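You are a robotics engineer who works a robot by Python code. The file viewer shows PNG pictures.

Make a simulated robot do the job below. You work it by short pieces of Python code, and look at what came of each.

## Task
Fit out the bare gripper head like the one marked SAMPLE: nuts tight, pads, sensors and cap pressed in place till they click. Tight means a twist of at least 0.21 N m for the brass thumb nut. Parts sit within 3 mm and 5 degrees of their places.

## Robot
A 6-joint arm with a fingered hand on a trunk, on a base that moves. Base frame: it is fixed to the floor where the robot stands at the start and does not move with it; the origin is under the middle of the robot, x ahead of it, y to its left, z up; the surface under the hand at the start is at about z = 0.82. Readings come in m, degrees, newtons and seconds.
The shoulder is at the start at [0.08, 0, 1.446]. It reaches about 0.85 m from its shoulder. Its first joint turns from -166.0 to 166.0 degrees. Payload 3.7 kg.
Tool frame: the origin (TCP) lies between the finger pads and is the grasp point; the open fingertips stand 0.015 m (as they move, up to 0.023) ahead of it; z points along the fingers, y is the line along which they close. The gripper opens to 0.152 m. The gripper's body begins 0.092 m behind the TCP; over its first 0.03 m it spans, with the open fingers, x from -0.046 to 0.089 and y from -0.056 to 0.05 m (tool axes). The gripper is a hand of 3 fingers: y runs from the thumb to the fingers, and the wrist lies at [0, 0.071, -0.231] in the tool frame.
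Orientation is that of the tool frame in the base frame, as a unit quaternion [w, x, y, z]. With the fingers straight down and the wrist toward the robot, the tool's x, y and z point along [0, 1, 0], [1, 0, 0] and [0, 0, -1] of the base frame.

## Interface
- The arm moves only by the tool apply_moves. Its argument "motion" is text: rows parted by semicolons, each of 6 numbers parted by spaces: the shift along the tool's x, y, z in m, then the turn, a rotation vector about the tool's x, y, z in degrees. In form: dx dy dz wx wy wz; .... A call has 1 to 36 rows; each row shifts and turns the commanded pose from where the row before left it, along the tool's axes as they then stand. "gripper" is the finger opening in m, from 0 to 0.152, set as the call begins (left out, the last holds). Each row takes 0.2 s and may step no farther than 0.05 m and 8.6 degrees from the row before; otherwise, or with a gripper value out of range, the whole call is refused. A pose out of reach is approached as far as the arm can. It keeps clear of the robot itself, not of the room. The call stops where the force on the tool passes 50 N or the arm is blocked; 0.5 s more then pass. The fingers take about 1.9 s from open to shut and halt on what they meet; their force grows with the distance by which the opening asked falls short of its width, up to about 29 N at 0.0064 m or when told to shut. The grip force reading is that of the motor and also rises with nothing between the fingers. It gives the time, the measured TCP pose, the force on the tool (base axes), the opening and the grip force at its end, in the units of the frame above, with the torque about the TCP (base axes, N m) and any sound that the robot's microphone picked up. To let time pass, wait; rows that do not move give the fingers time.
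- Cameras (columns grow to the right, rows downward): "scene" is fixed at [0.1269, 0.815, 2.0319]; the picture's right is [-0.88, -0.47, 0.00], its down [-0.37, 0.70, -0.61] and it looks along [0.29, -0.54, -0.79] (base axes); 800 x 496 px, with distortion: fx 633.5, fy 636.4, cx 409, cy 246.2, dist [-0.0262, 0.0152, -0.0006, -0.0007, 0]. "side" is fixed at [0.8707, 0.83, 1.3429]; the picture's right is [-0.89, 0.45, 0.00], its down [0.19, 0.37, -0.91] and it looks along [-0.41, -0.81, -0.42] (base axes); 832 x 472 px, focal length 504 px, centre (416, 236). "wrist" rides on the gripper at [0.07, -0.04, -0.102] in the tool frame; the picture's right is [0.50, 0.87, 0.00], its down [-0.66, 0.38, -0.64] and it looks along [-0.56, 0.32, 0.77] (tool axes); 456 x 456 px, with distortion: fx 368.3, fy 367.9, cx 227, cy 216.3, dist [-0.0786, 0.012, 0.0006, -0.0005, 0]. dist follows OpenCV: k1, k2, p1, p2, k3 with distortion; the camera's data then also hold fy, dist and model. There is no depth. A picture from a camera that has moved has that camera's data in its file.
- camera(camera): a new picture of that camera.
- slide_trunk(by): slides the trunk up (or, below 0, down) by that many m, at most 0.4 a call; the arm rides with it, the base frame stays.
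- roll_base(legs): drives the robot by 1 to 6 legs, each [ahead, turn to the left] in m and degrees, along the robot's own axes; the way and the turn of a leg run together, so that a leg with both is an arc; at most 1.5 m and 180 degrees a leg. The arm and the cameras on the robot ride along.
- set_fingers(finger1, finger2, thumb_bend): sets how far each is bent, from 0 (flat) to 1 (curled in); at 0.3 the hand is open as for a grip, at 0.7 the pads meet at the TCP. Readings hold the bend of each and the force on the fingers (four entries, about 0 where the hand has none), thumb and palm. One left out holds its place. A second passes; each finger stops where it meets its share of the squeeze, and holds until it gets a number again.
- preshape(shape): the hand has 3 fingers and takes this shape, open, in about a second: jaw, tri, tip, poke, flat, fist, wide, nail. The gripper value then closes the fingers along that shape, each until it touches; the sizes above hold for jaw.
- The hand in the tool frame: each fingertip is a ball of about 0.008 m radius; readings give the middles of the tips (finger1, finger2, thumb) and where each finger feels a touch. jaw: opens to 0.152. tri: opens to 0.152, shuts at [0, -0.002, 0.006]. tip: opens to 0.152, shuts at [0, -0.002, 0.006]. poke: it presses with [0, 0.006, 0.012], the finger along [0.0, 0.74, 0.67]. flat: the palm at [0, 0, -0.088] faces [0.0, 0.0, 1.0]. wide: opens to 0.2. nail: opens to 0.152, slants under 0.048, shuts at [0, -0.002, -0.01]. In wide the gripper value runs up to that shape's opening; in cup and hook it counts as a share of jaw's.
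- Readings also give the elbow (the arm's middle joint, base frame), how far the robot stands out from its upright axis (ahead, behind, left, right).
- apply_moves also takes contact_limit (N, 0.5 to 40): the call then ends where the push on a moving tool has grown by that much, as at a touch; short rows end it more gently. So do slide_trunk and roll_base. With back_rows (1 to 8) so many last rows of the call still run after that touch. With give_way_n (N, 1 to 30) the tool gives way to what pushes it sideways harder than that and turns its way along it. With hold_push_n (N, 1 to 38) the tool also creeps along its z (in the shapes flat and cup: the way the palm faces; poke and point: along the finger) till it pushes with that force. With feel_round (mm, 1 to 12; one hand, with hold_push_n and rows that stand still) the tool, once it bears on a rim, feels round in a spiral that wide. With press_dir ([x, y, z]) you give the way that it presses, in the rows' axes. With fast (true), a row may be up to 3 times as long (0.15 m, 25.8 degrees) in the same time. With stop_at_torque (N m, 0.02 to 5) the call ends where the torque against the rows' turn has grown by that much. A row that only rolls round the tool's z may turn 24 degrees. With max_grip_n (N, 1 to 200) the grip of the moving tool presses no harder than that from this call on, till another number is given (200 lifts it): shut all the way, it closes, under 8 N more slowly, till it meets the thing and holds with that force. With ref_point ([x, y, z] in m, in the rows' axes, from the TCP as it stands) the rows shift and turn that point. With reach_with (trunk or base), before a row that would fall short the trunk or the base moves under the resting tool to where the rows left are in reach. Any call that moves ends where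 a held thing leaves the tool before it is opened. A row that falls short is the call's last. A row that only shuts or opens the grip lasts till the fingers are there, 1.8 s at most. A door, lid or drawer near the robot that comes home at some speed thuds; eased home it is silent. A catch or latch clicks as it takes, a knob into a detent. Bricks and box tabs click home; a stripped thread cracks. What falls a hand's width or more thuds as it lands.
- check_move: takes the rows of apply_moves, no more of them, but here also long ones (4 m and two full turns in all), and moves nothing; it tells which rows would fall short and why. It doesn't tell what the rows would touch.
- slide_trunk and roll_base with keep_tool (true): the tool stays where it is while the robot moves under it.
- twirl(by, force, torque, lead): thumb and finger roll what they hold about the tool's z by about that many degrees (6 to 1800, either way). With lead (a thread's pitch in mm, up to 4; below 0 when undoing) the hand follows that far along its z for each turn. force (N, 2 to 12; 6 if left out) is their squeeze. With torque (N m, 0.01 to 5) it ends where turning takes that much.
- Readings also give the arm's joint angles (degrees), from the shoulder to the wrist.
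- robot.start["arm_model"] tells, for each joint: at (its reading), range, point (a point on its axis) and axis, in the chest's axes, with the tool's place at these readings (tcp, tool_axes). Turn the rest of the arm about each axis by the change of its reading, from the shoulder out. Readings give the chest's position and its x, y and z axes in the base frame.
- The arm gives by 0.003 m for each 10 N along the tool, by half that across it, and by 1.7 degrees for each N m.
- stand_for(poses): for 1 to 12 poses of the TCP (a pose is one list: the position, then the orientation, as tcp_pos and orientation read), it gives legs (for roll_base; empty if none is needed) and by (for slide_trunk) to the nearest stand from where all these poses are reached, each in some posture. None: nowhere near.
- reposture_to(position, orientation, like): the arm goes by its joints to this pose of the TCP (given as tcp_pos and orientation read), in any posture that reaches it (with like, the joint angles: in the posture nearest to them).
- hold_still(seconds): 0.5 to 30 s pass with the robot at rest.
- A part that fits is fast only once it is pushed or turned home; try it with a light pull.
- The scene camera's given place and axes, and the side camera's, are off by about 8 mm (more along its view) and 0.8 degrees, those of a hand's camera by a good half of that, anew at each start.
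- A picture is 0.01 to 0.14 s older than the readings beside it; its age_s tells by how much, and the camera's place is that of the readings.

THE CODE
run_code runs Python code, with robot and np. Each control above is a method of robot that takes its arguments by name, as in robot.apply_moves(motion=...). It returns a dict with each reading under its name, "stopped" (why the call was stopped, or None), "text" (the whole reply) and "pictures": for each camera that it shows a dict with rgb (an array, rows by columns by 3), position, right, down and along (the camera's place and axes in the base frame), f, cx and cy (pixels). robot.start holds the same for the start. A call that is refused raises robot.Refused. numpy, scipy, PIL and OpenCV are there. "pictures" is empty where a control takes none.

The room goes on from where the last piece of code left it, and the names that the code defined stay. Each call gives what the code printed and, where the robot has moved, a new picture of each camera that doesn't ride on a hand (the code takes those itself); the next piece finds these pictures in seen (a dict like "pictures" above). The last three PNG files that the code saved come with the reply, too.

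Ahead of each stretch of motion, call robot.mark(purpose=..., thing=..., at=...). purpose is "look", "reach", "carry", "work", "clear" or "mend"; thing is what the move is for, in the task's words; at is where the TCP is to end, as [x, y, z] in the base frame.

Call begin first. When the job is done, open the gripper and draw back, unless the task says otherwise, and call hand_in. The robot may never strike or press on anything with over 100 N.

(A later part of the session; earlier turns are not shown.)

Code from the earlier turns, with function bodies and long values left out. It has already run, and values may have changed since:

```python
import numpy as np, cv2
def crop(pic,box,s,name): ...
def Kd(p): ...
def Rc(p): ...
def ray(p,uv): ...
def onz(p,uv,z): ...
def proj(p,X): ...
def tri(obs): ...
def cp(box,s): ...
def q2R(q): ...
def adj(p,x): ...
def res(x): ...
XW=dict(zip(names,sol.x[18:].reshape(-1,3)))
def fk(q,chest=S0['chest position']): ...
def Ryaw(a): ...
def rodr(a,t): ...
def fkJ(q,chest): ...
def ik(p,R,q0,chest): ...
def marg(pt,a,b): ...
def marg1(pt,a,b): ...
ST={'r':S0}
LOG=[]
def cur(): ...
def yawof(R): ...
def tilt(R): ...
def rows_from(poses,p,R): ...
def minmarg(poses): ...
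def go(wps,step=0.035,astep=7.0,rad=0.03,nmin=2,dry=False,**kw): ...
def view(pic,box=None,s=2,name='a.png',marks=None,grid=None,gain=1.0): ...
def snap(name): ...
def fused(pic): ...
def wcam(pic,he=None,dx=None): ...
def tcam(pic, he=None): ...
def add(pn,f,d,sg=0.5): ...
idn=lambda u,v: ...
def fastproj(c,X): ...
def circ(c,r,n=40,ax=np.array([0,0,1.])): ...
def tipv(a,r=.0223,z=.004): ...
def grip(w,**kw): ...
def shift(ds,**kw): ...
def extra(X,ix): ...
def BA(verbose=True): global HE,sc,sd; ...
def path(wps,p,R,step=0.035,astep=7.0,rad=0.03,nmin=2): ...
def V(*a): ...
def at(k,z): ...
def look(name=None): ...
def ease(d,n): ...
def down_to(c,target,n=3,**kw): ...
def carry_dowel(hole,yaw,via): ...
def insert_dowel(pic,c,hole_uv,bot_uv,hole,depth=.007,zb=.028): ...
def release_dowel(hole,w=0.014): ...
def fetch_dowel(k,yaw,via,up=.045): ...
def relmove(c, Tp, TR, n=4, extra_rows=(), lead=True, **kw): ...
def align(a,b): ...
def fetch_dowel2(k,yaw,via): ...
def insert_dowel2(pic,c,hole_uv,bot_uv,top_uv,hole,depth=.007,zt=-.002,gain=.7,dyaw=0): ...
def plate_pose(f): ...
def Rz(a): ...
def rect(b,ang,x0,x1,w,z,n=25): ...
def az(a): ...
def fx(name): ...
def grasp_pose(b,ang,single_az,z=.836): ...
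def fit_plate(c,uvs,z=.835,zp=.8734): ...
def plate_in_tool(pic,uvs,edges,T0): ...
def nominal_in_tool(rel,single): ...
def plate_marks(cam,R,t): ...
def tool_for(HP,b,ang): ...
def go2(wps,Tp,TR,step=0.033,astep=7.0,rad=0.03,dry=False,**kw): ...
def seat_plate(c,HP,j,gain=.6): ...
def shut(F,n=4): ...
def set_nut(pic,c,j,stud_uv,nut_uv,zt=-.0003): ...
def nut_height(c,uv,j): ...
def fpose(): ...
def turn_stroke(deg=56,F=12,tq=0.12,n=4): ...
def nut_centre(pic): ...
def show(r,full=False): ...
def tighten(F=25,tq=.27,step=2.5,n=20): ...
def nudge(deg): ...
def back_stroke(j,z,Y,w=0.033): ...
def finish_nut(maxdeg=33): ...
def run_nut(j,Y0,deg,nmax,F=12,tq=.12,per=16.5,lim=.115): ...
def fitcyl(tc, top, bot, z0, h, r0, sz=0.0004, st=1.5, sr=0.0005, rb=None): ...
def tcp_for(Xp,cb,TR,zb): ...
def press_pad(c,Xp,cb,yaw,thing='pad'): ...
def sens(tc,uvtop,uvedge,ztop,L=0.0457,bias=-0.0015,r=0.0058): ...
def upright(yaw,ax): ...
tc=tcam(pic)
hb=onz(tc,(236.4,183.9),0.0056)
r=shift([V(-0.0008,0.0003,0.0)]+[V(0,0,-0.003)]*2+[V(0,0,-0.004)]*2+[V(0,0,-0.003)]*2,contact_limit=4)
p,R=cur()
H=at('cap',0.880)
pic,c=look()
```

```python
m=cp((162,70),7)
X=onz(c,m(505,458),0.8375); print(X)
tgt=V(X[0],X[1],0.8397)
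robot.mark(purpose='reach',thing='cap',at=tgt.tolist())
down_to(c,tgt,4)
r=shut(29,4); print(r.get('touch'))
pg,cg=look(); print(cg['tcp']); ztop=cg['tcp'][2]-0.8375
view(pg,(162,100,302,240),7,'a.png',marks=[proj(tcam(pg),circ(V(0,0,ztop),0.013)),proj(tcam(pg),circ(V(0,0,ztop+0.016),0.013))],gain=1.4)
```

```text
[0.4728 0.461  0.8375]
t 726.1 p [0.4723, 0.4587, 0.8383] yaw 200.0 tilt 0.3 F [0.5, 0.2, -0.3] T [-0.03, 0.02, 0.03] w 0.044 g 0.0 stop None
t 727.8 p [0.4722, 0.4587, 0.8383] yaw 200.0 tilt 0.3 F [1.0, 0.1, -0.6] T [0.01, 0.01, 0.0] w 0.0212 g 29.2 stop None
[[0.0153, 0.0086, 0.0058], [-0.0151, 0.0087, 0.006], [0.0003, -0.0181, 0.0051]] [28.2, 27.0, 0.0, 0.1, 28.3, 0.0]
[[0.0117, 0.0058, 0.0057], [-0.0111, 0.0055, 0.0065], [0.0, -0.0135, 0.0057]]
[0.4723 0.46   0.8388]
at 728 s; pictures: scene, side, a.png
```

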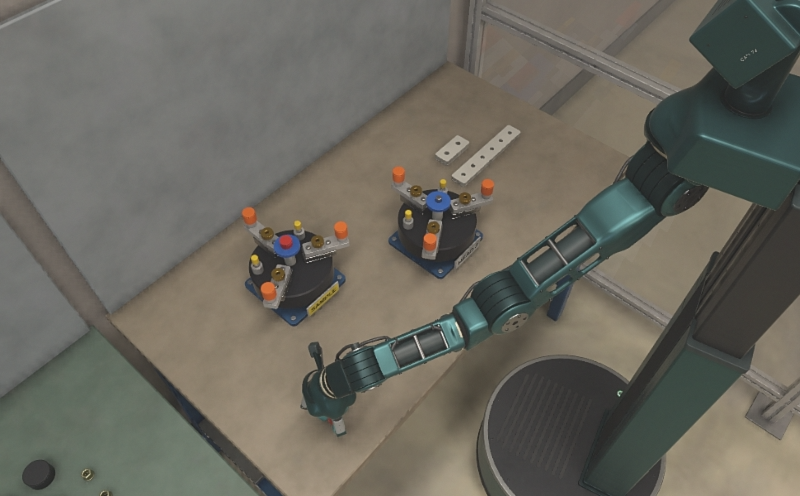

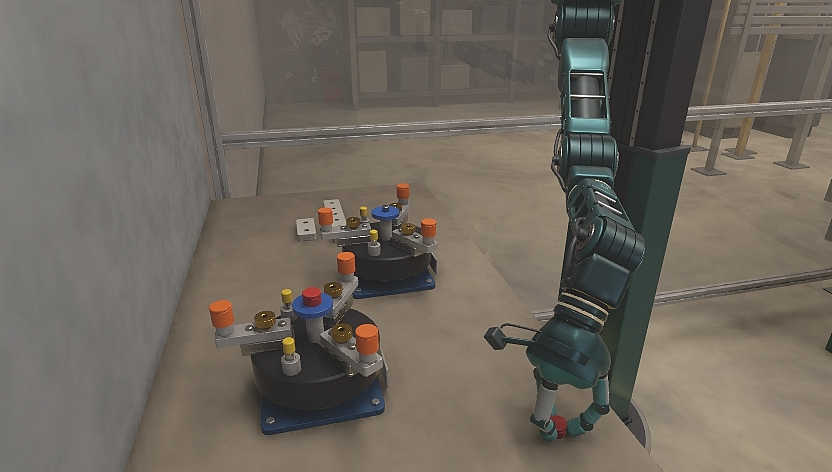

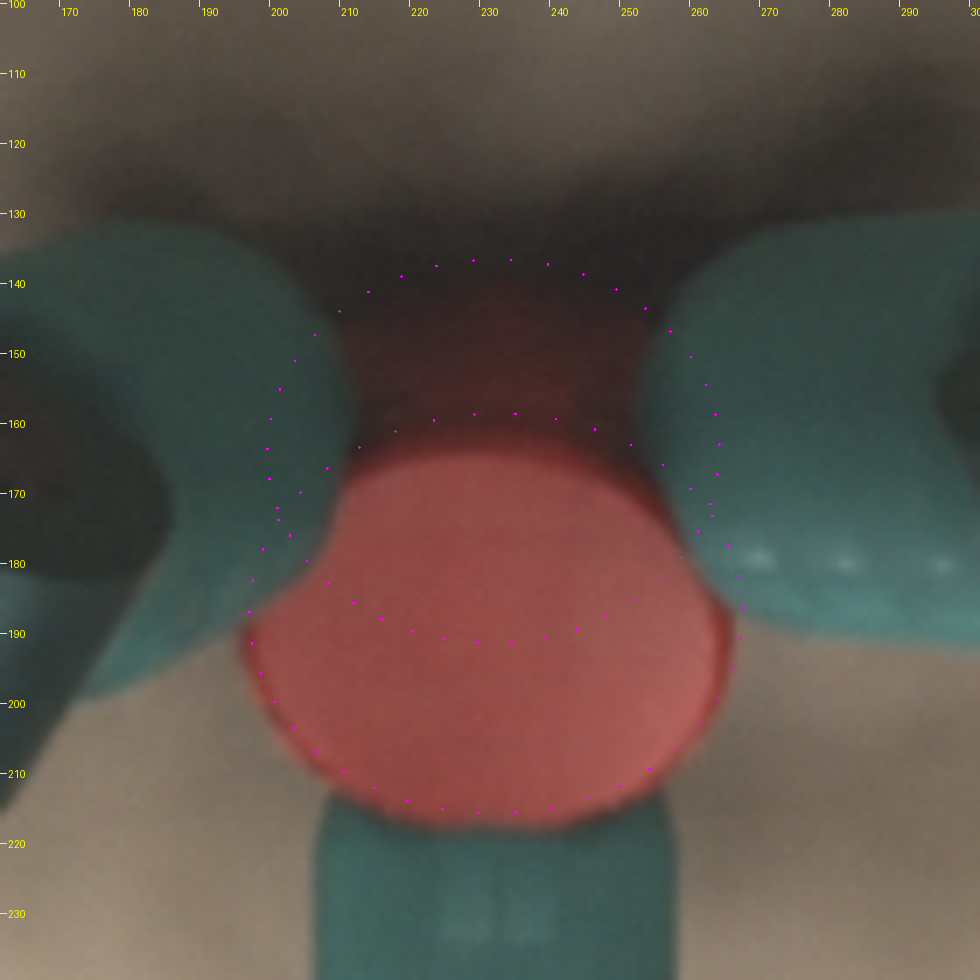

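```python
T=V(0.5002,-0.0404,1.034)
robot.mark(purpose='carry',thing='cap',at=T.tolist())
show(robot.slide_trunk(by=0.135)); print(ST['r']['chest position'])
r=go([(V(0.485,0.22,1.04),172),(T,140)],rad=[0.1],step=0.04)
print(r['fingertips'],r.get('touch'))
pic,c=look(); print(c['tcp'],yawof(c['R']),tilt(c['R']))
tc=tcam(pic)
view(pic,(162,85,302,225),7,'a.png',marks=[proj(c,circ(V(0.5002,-0.0404,0.9773),0.007,30)),proj(c,V(0.5002,-0.0404,0.9773))],gain=1.4)
```

```text
t 730.1 p [0.4733, 0.4591, 0.9724] yaw 200.0 tilt 0.3 F [-0.3, 0.4, 0.2] T [0.01, -0.04, -0.04] w 0.0214 g 28.5 stop None
[0.0005, 0.0006, 1.4306]
t 733.8 p [0.5002, -0.0395, 1.0317] yaw 140.3 tilt 0.3 F [0.2, -0.1, 0.4] T [0.01, 0.01, 0.03] w 0.0214 g 28.6 stop None
[[0.0153, 0.0086, 0.0058], [-0.0151, 0.0087, 0.006], [0.0003, -0.0181, 0.0051]] [[0.0108, 0.0059, 0.0058], [-0.011, 0.0065, 0.0056], [0.0005, -0.0144, 0.0058]]
[ 0.5005 -0.0393  1.0324] 140.3225448617288 0.386607121214595
at 734 s; pictures: scene, side, a.png
```

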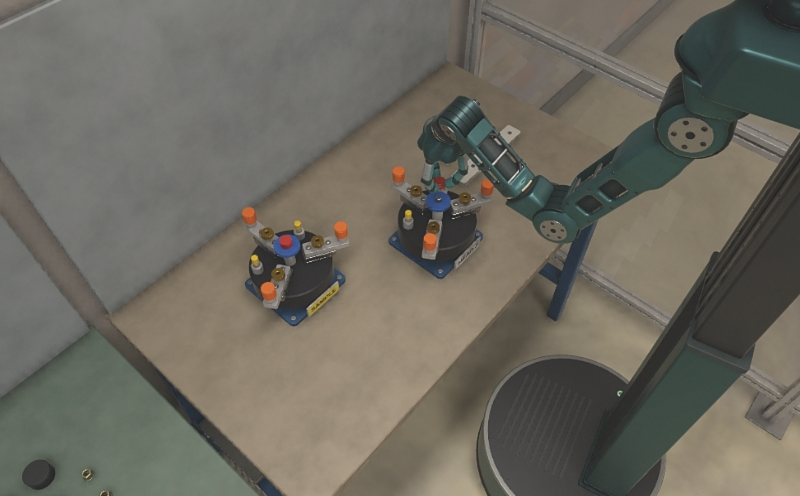

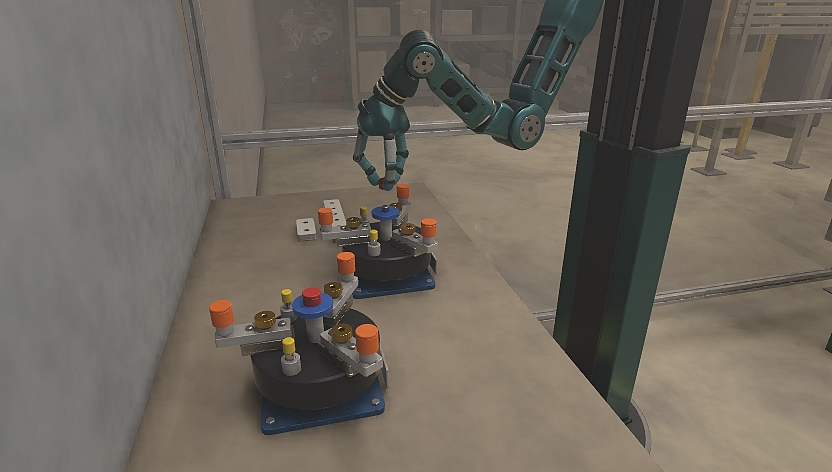

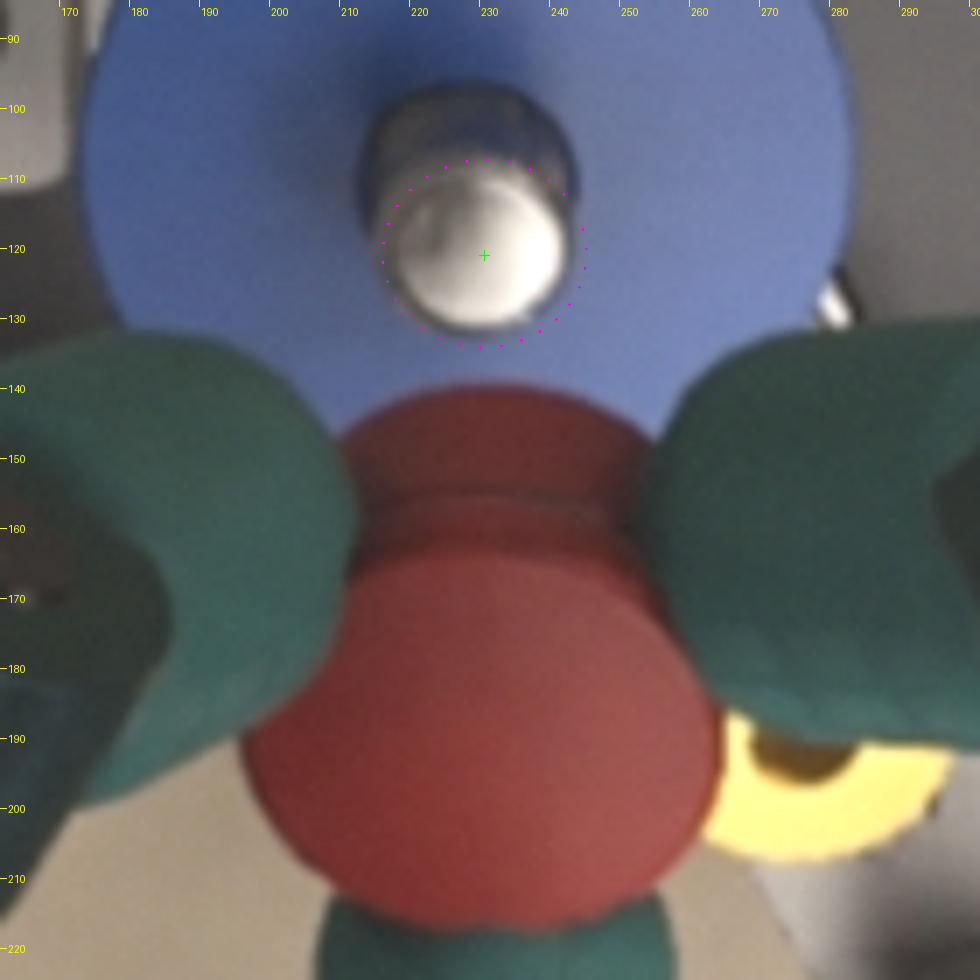

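```python
m=cp((162,85),7)
top=[m(*q) for q in [(483,545),(240,745),(727,740),(330,887),(655,887),(420,929),(560,929)]]
bot=[m(*q) for q in [(483,383),(345,432),(650,440),(410,395),(570,397)]]
ct,cb,ax,rr=fitcyl(tc,top,bot,ztop-0.001,0.016,0.0129,sr=0.0002,st=0.7)
Xp=onz(c,m(475,247),0.9773); print(Xp)
TR=Ryaw(140); T=V(Xp[0],Xp[1],0.9773+0.003)-TR@cb; print(T)
robot.mark(purpose='carry',thing='cap',at=T.tolist())
relmove(c,T,TR,4)
pic,c=look(); tc=tcam(pic); Wb=c['tcp']+c['R']@cb; print('bottom',Wb,'post',Xp,'axis',c['R']@ax)
view(pic,(162,70,302,210),7,'a.png',marks=[proj(c,circ(V(Xp[0],Xp[1],0.9648),0.0277,60)),proj(c,circ(V(Xp[0],Xp[1],0.9648),0.0075,30)),proj(tc,circ(cb,rr,30,ax))],gain=1.5)
```

```text
top [-0.78 -0.14  0.19] bot [-0.51  0.06 16.19] tilt [0.97 0.74] r 12.88 res [-0.5  0.6 -1.7 -1.1  1.   0.2  0.4  0.7 -1.   0.5  0.7  0.2 -0.3  1.4  1.1 -0.1]
[ 0.5007 -0.0412  0.9773]
[ 0.5005 -0.0416  0.9965]
t 735.0 p [0.5005, -0.0418, 0.9977] yaw 139.8 tilt 0.3 F [0.6, -0.8, 0.2] T [-0.02, -0.03, 0.0] w 0.0214 g 29.0 stop None
bottom [ 0.5011 -0.0413  0.9823] post [ 0.5007 -0.0412  0.9773] axis [-0.0187  0.0009 -0.9998]
at 735 s; pictures: scene, side, a.png
```

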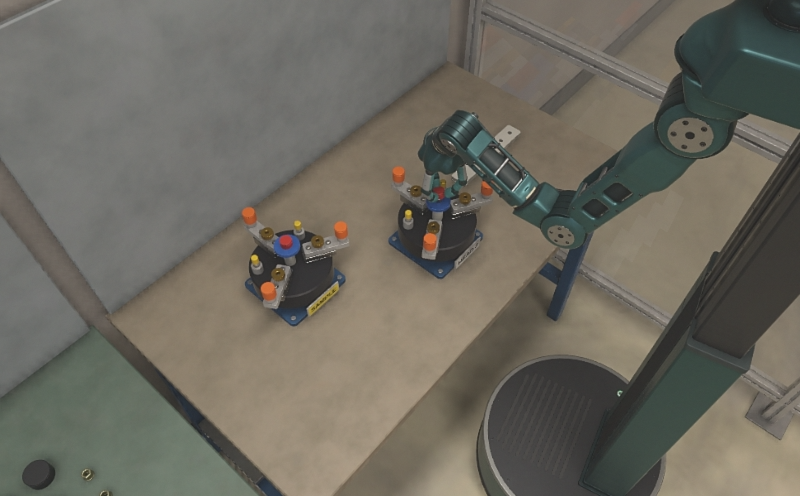

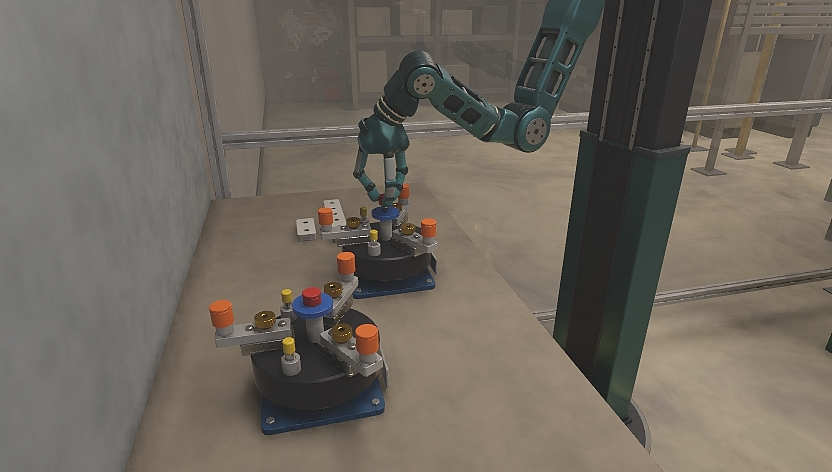

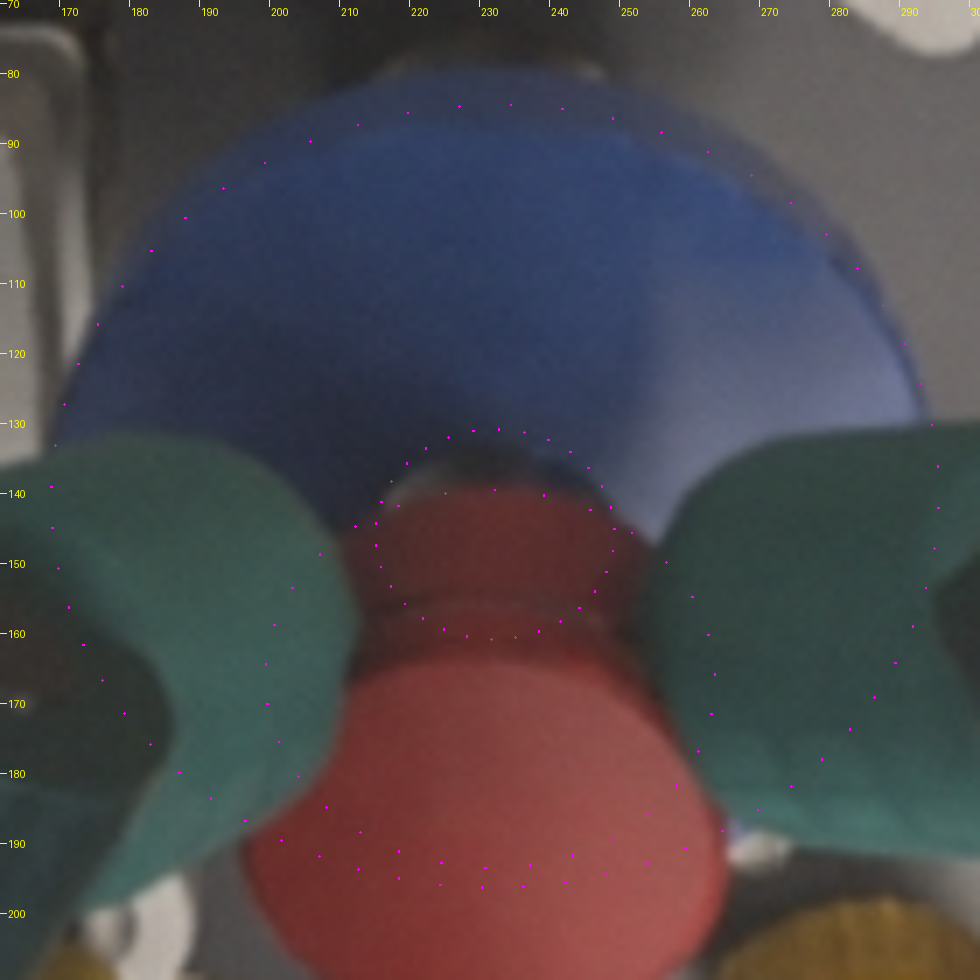

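```python
robot.mark(purpose='work',thing='cap',at=[0.5004,-0.0408,0.982])
r=shift([V(-0.0005,0.0008,-0.0015)]+[V(0,0,-0.0027)]*4,contact_limit=6)
z1=fpose()['tcp'][2]; print(z1)
if not r['stopped'] and r['ft_force'][2]<3:
    d=z1-0.9748
    r=shift([V(0,0,-d/4)]*4,contact_limit=26); z2=fpose()['tcp'][2]; print(z2,z2-(z1-d),r['finger forces'])
pic,c=look()
view(pic,(162,90,302,230),7,'a.png',marks=[proj(tc,circ(ct,rr,30,ax)),proj(tc,circ(cb,rr,30,ax))],gain=1.6)
```

```text
t 736.4 p [0.4999, -0.0425, 0.9844] yaw 139.8 tilt 0.3 F [2.4, 0.5, -0.3] T [-0.01, -0.05, 0.02] w 0.0218 g 28.7 stop None
0.9851145851187221
t 737.5 p [0.5003, -0.0417, 0.9813] yaw 139.9 tilt 0.7 F [0.3, 1.6, 14.1] T [0.0, 0.01, 0.0] w 0.0227 g 29.2 stop None
    {'heard': 'snap'}
0.9813875618463918 0.006587561846391754 [28.9, 29.9, 0.1, 0.1, 30.7, 0.1]
at 738 s; pictures: scene, side, a.png
```

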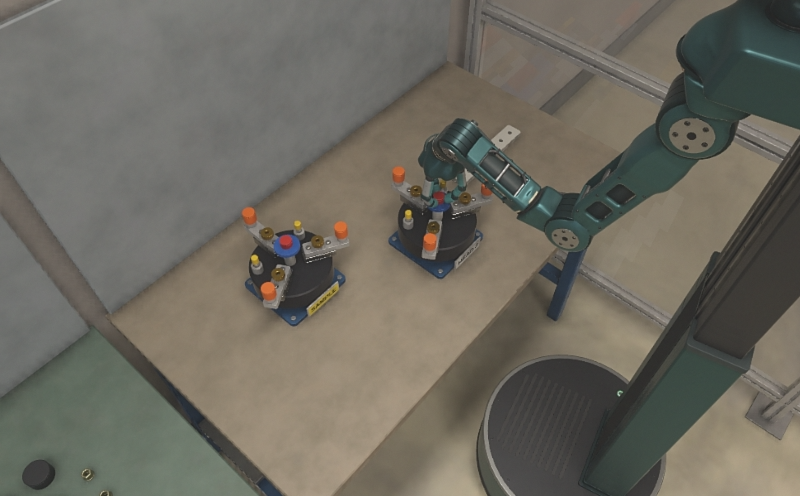

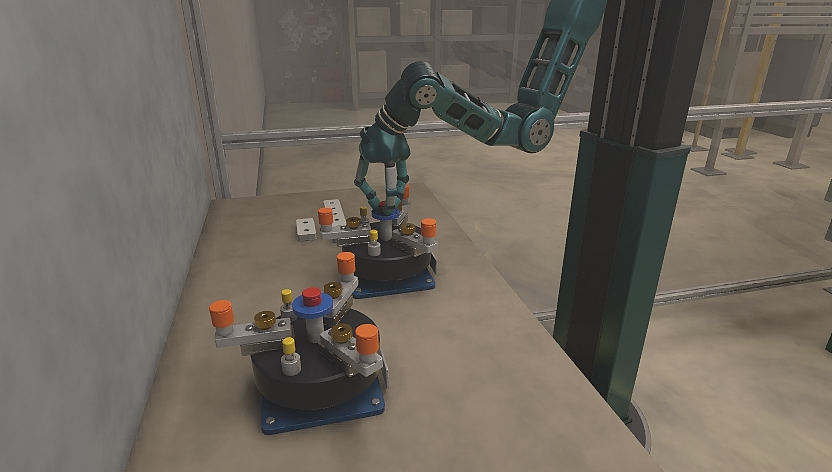

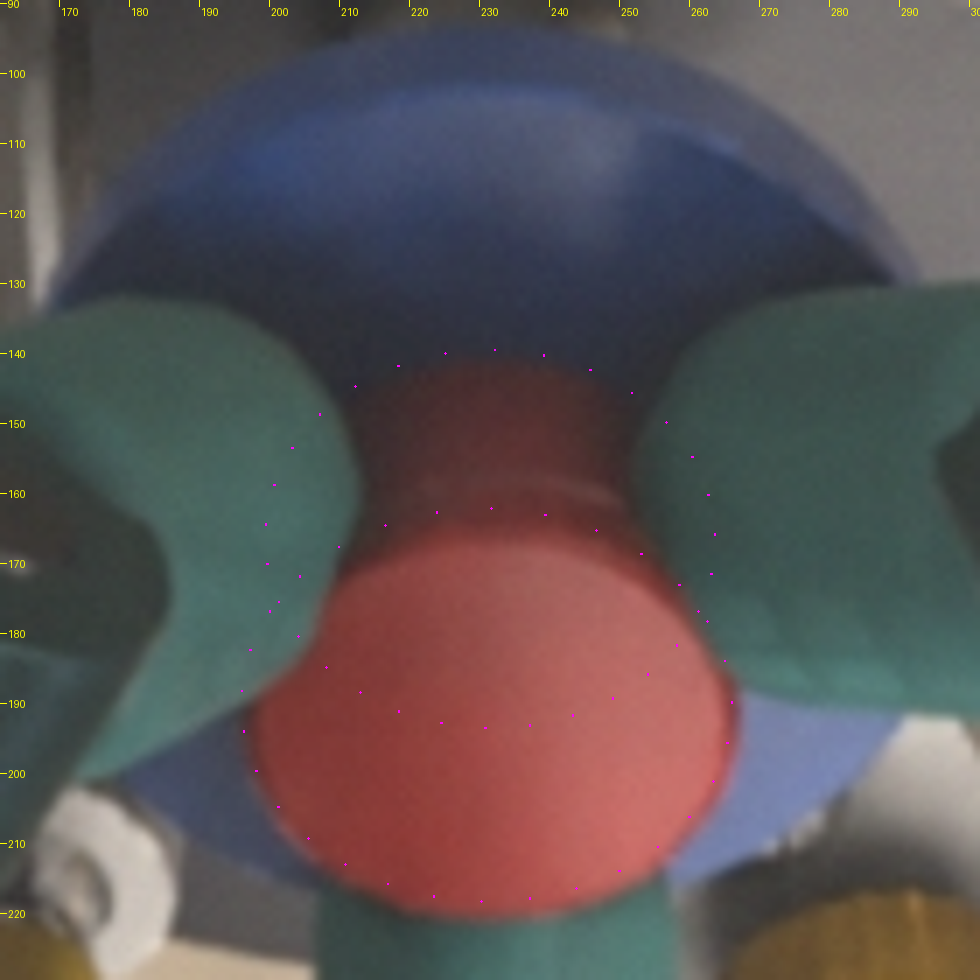

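```python
robot.mark(purpose='work',thing='cap',at=[0.5004,-0.041,0.983])
u=0.0066+0.0037
r=shift([V(0,0,u*.38),V(0,0,u*.38),V(0,0,u*.24)]); print(fpose()['tcp'])
```

```text
t 738.5 p [0.4999, -0.0411, 0.9834] yaw 139.8 tilt 0.4 F [0.5, -0.5, -3.1] T [0.0, -0.18, -0.02] w 0.0226 g 29.1 stop None
[ 0.5005 -0.041   0.9834]
at 739 s; pictures: scene, side
```

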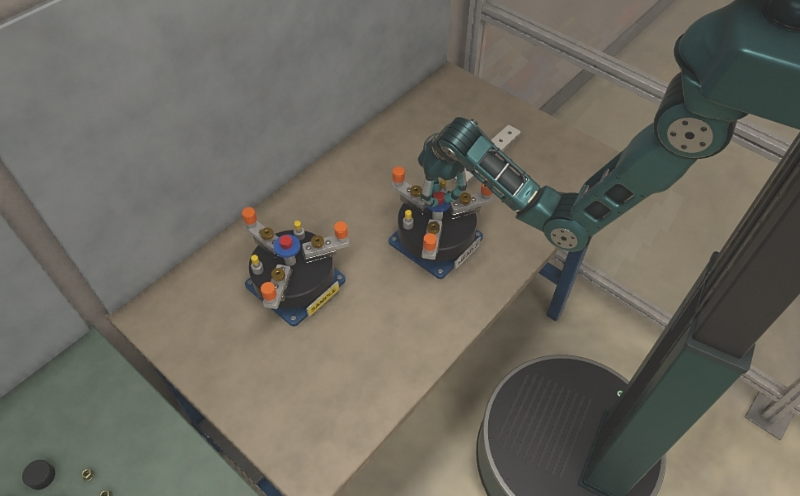

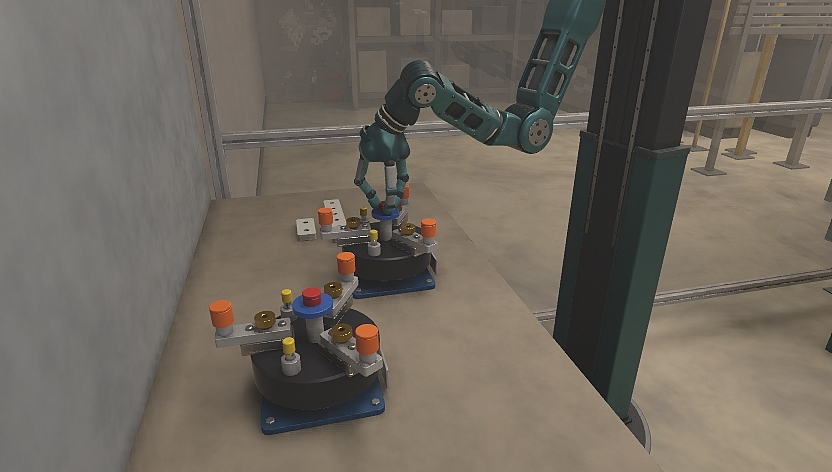

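```python
T=V(0.49,-0.16,1.13)
robot.mark(purpose='clear',thing='cap',at=T.tolist())
grip(0.044)
p,R=cur()
go([(V(p[0],p[1],1.06),140),(T,132)],rad=[0.04],step=0.035,gripper=0.11)
pic,c=look(); print(c['tcp'])
view(pic,None,2,'a.png',gain=1.25)
```

```text
t 739.9 p [0.4992, -0.0419, 0.9851] yaw 139.8 tilt 0.3 F [0.1, -0.5, 0.2] T [-0.03, 0.01, -0.02] w 0.044 g 0.0 stop None
t 742.2 p [0.491, -0.1587, 1.1293] yaw 131.9 tilt 0.3 F [0.0, 0.0, 0.5] T [0.03, -0.01, 0.02] w 0.11 g 0.1 stop None
[ 0.4909 -0.159   1.1297]
at 742 s; pictures: scene, side, a.png
```

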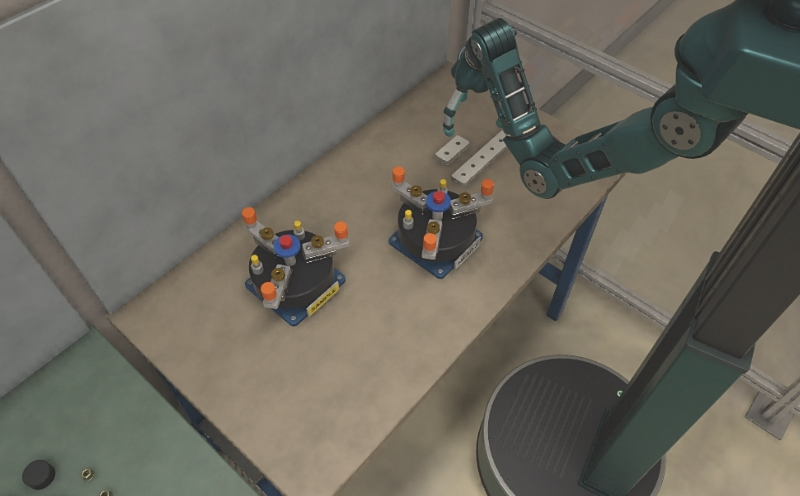

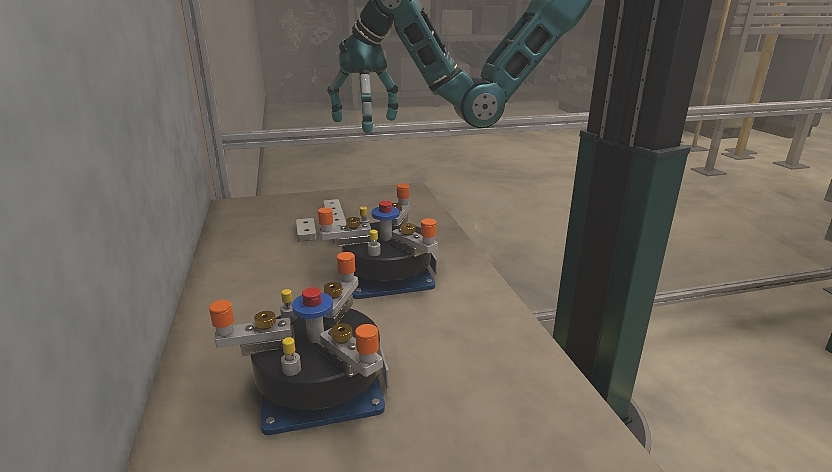

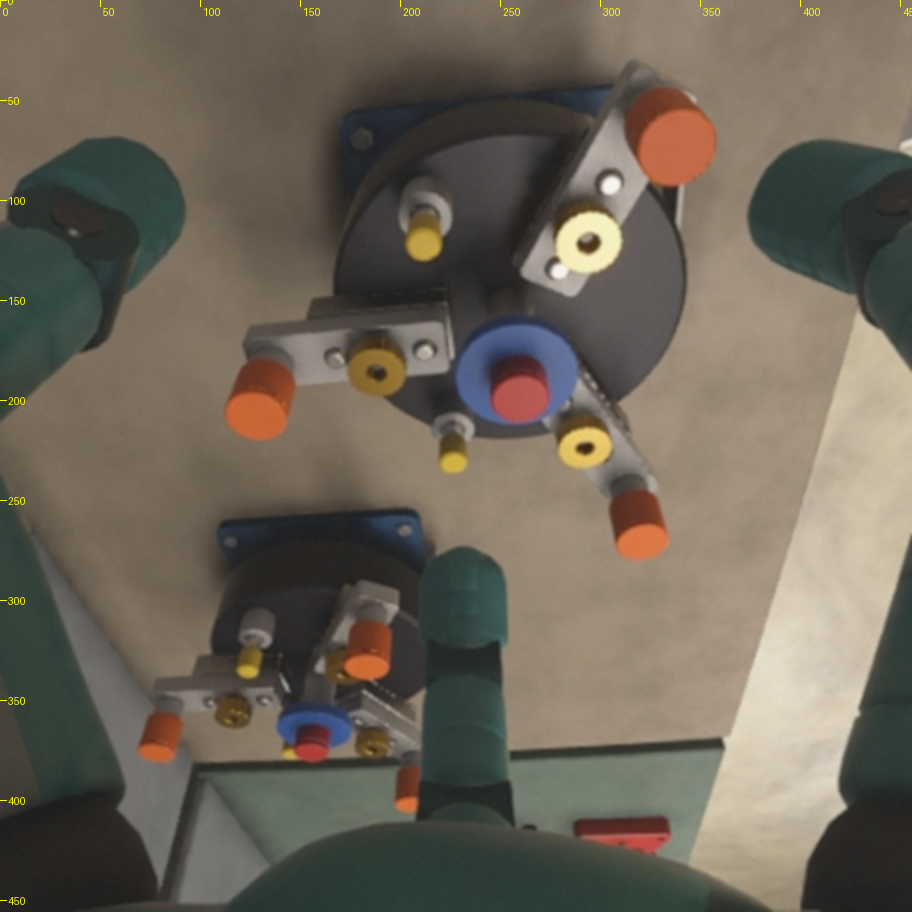

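```python
off=XW['S_cap']-XW['post']; off[2]=0; print(off)
parts=[('S_padA',.014),('S_padB',.014),('S_padC',.014),('S_cap',.013),('S_sen1',.0073),('S_sen2',.0073),('S_nutA',.0137),('S_nutB',.0137),('S_nutC',.0137)]
def mk(cam,o): return [proj(cam,circ(XW[k]-o,r,24)) for k,r in parts]+[proj(cam,circ(at('S_cap',0.9658)-o,0.0277,48))]
s=fx('side')
view(s,(305,175,450,275),10,'a.png',marks=mk(s,off),gain=1.1)
view(s,(200,240,395,400),7,'b.png',marks=mk(s,0*off),gain=1.1)
view(pic,(100,20,370,290),4,'c.png',marks=mk(c,off),gain=1.2)
```

```text
[0.226  0.2671 0.    ]
at 742 s; pictures: a.png, b.png, c.png
```

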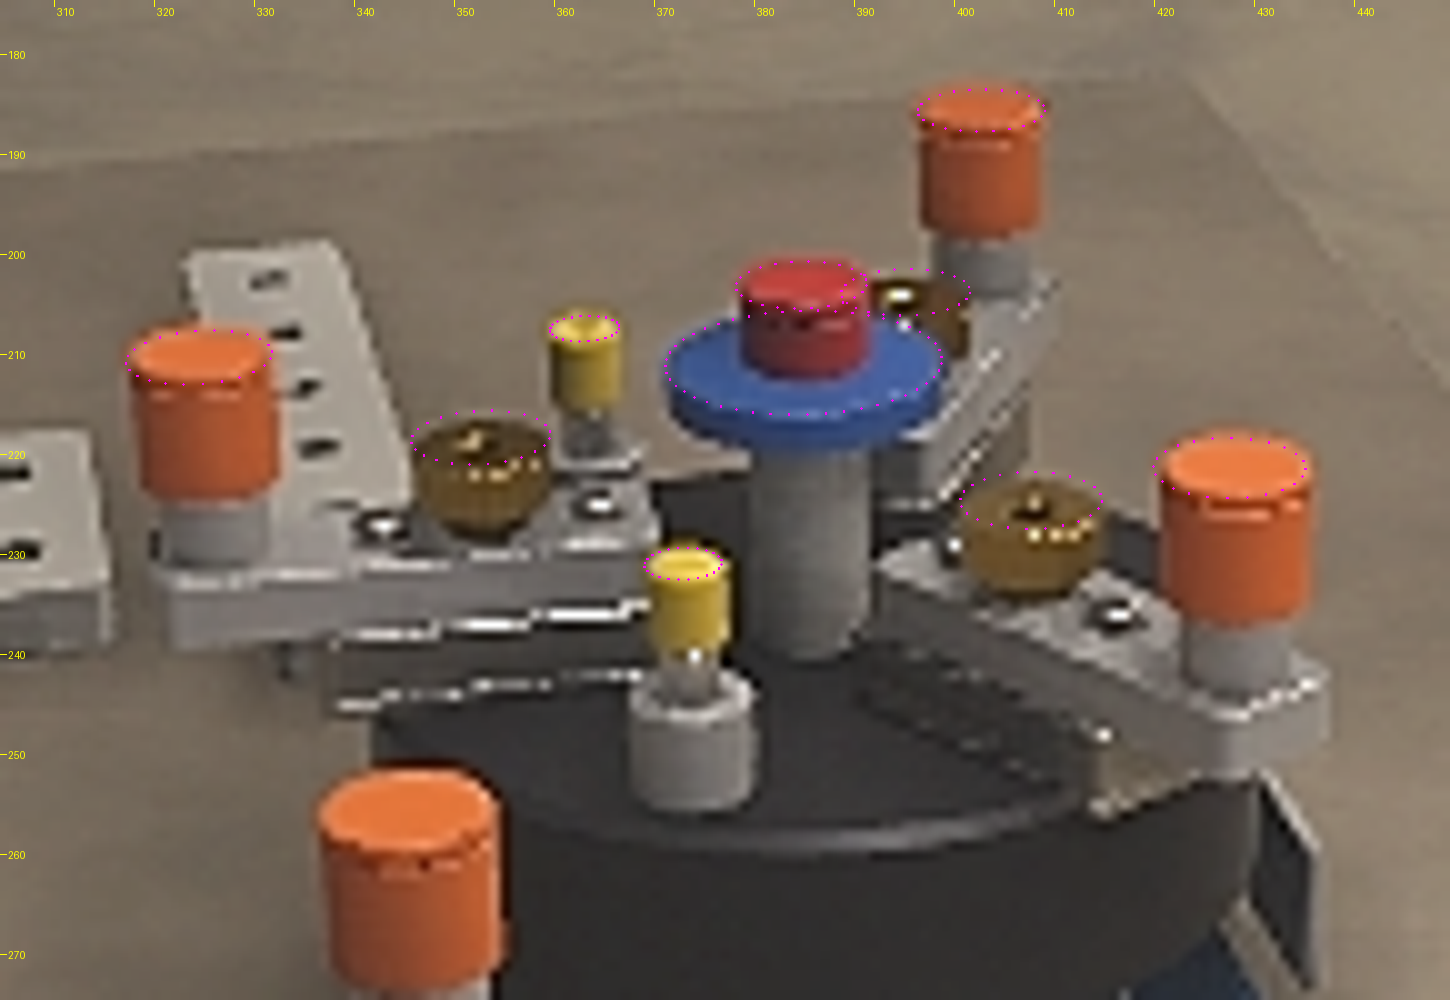

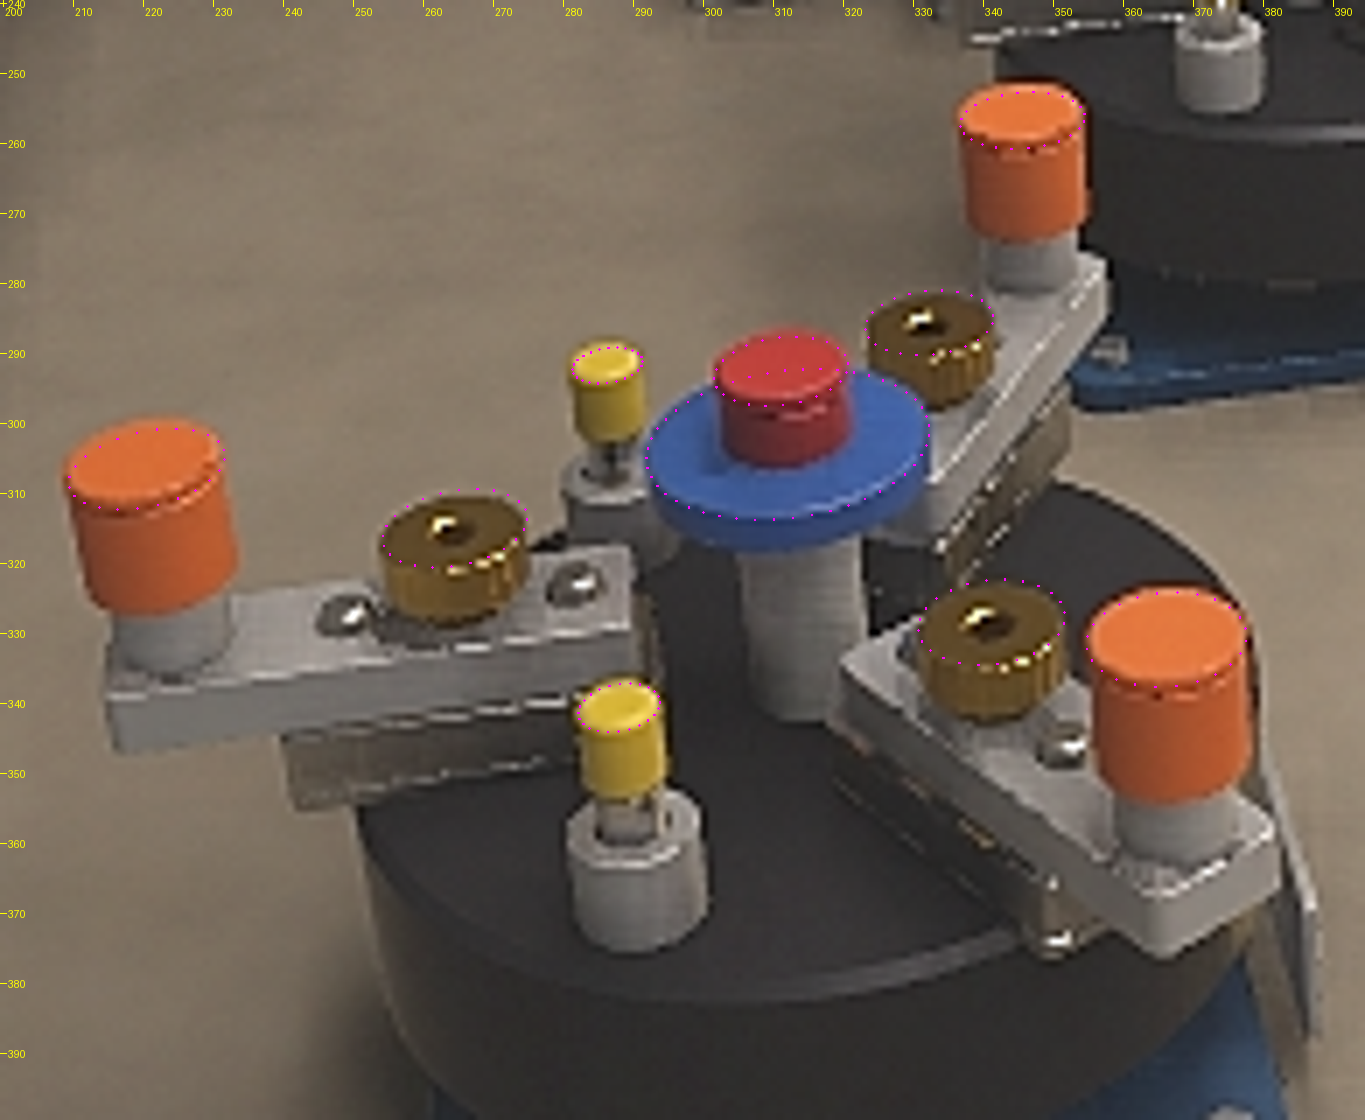

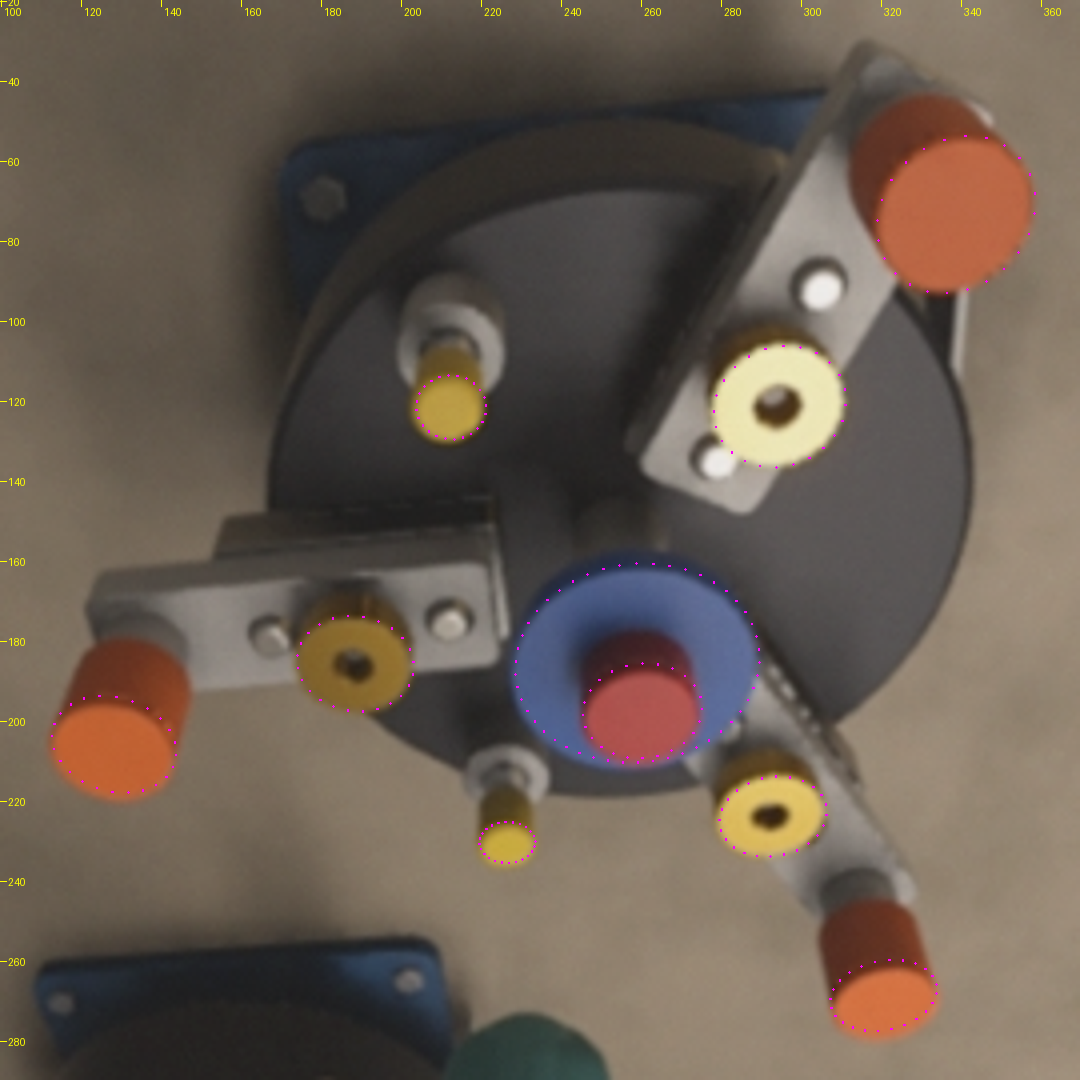

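```python
print([(l['time_s'],l['heard']) for l in LOG if l.get('heard')])
print(max(np.linalg.norm(l['ft_force']) for l in LOG if 'ft_force' in l))
print([(l['time_s'],l['stopped'][:60]) for l in LOG if l.get('stopped') and 'as much as was asked' not in l['stopped']])
```

```text
[(598.8, 'snap'), (619.0, 'snap'), (620.1, 'pop'), (621.4, 'snap'), (641.9, 'snap'), (661.6, 'snap'), (677.9, 'snap'), (737.5, 'snap')]
17.19447585708852
[(328.9, 'stopped in row 14: the torque grew by the amount asked; the '), (446.2, 'stopped in row 6: the torque grew by the amount asked; the c'), (450.2, 'stopped in row 7: the torque grew by the amount asked; the c'), (570.1, 'stopped in row 10: the torque grew by the amount asked; the '), (576.8, 'stopped in row 11: the torque grew by the amount asked; the ')]
at 742 s; pictures: none, as the robot has not moved
```

Request:
hand_in()

```text
Handed in.
```

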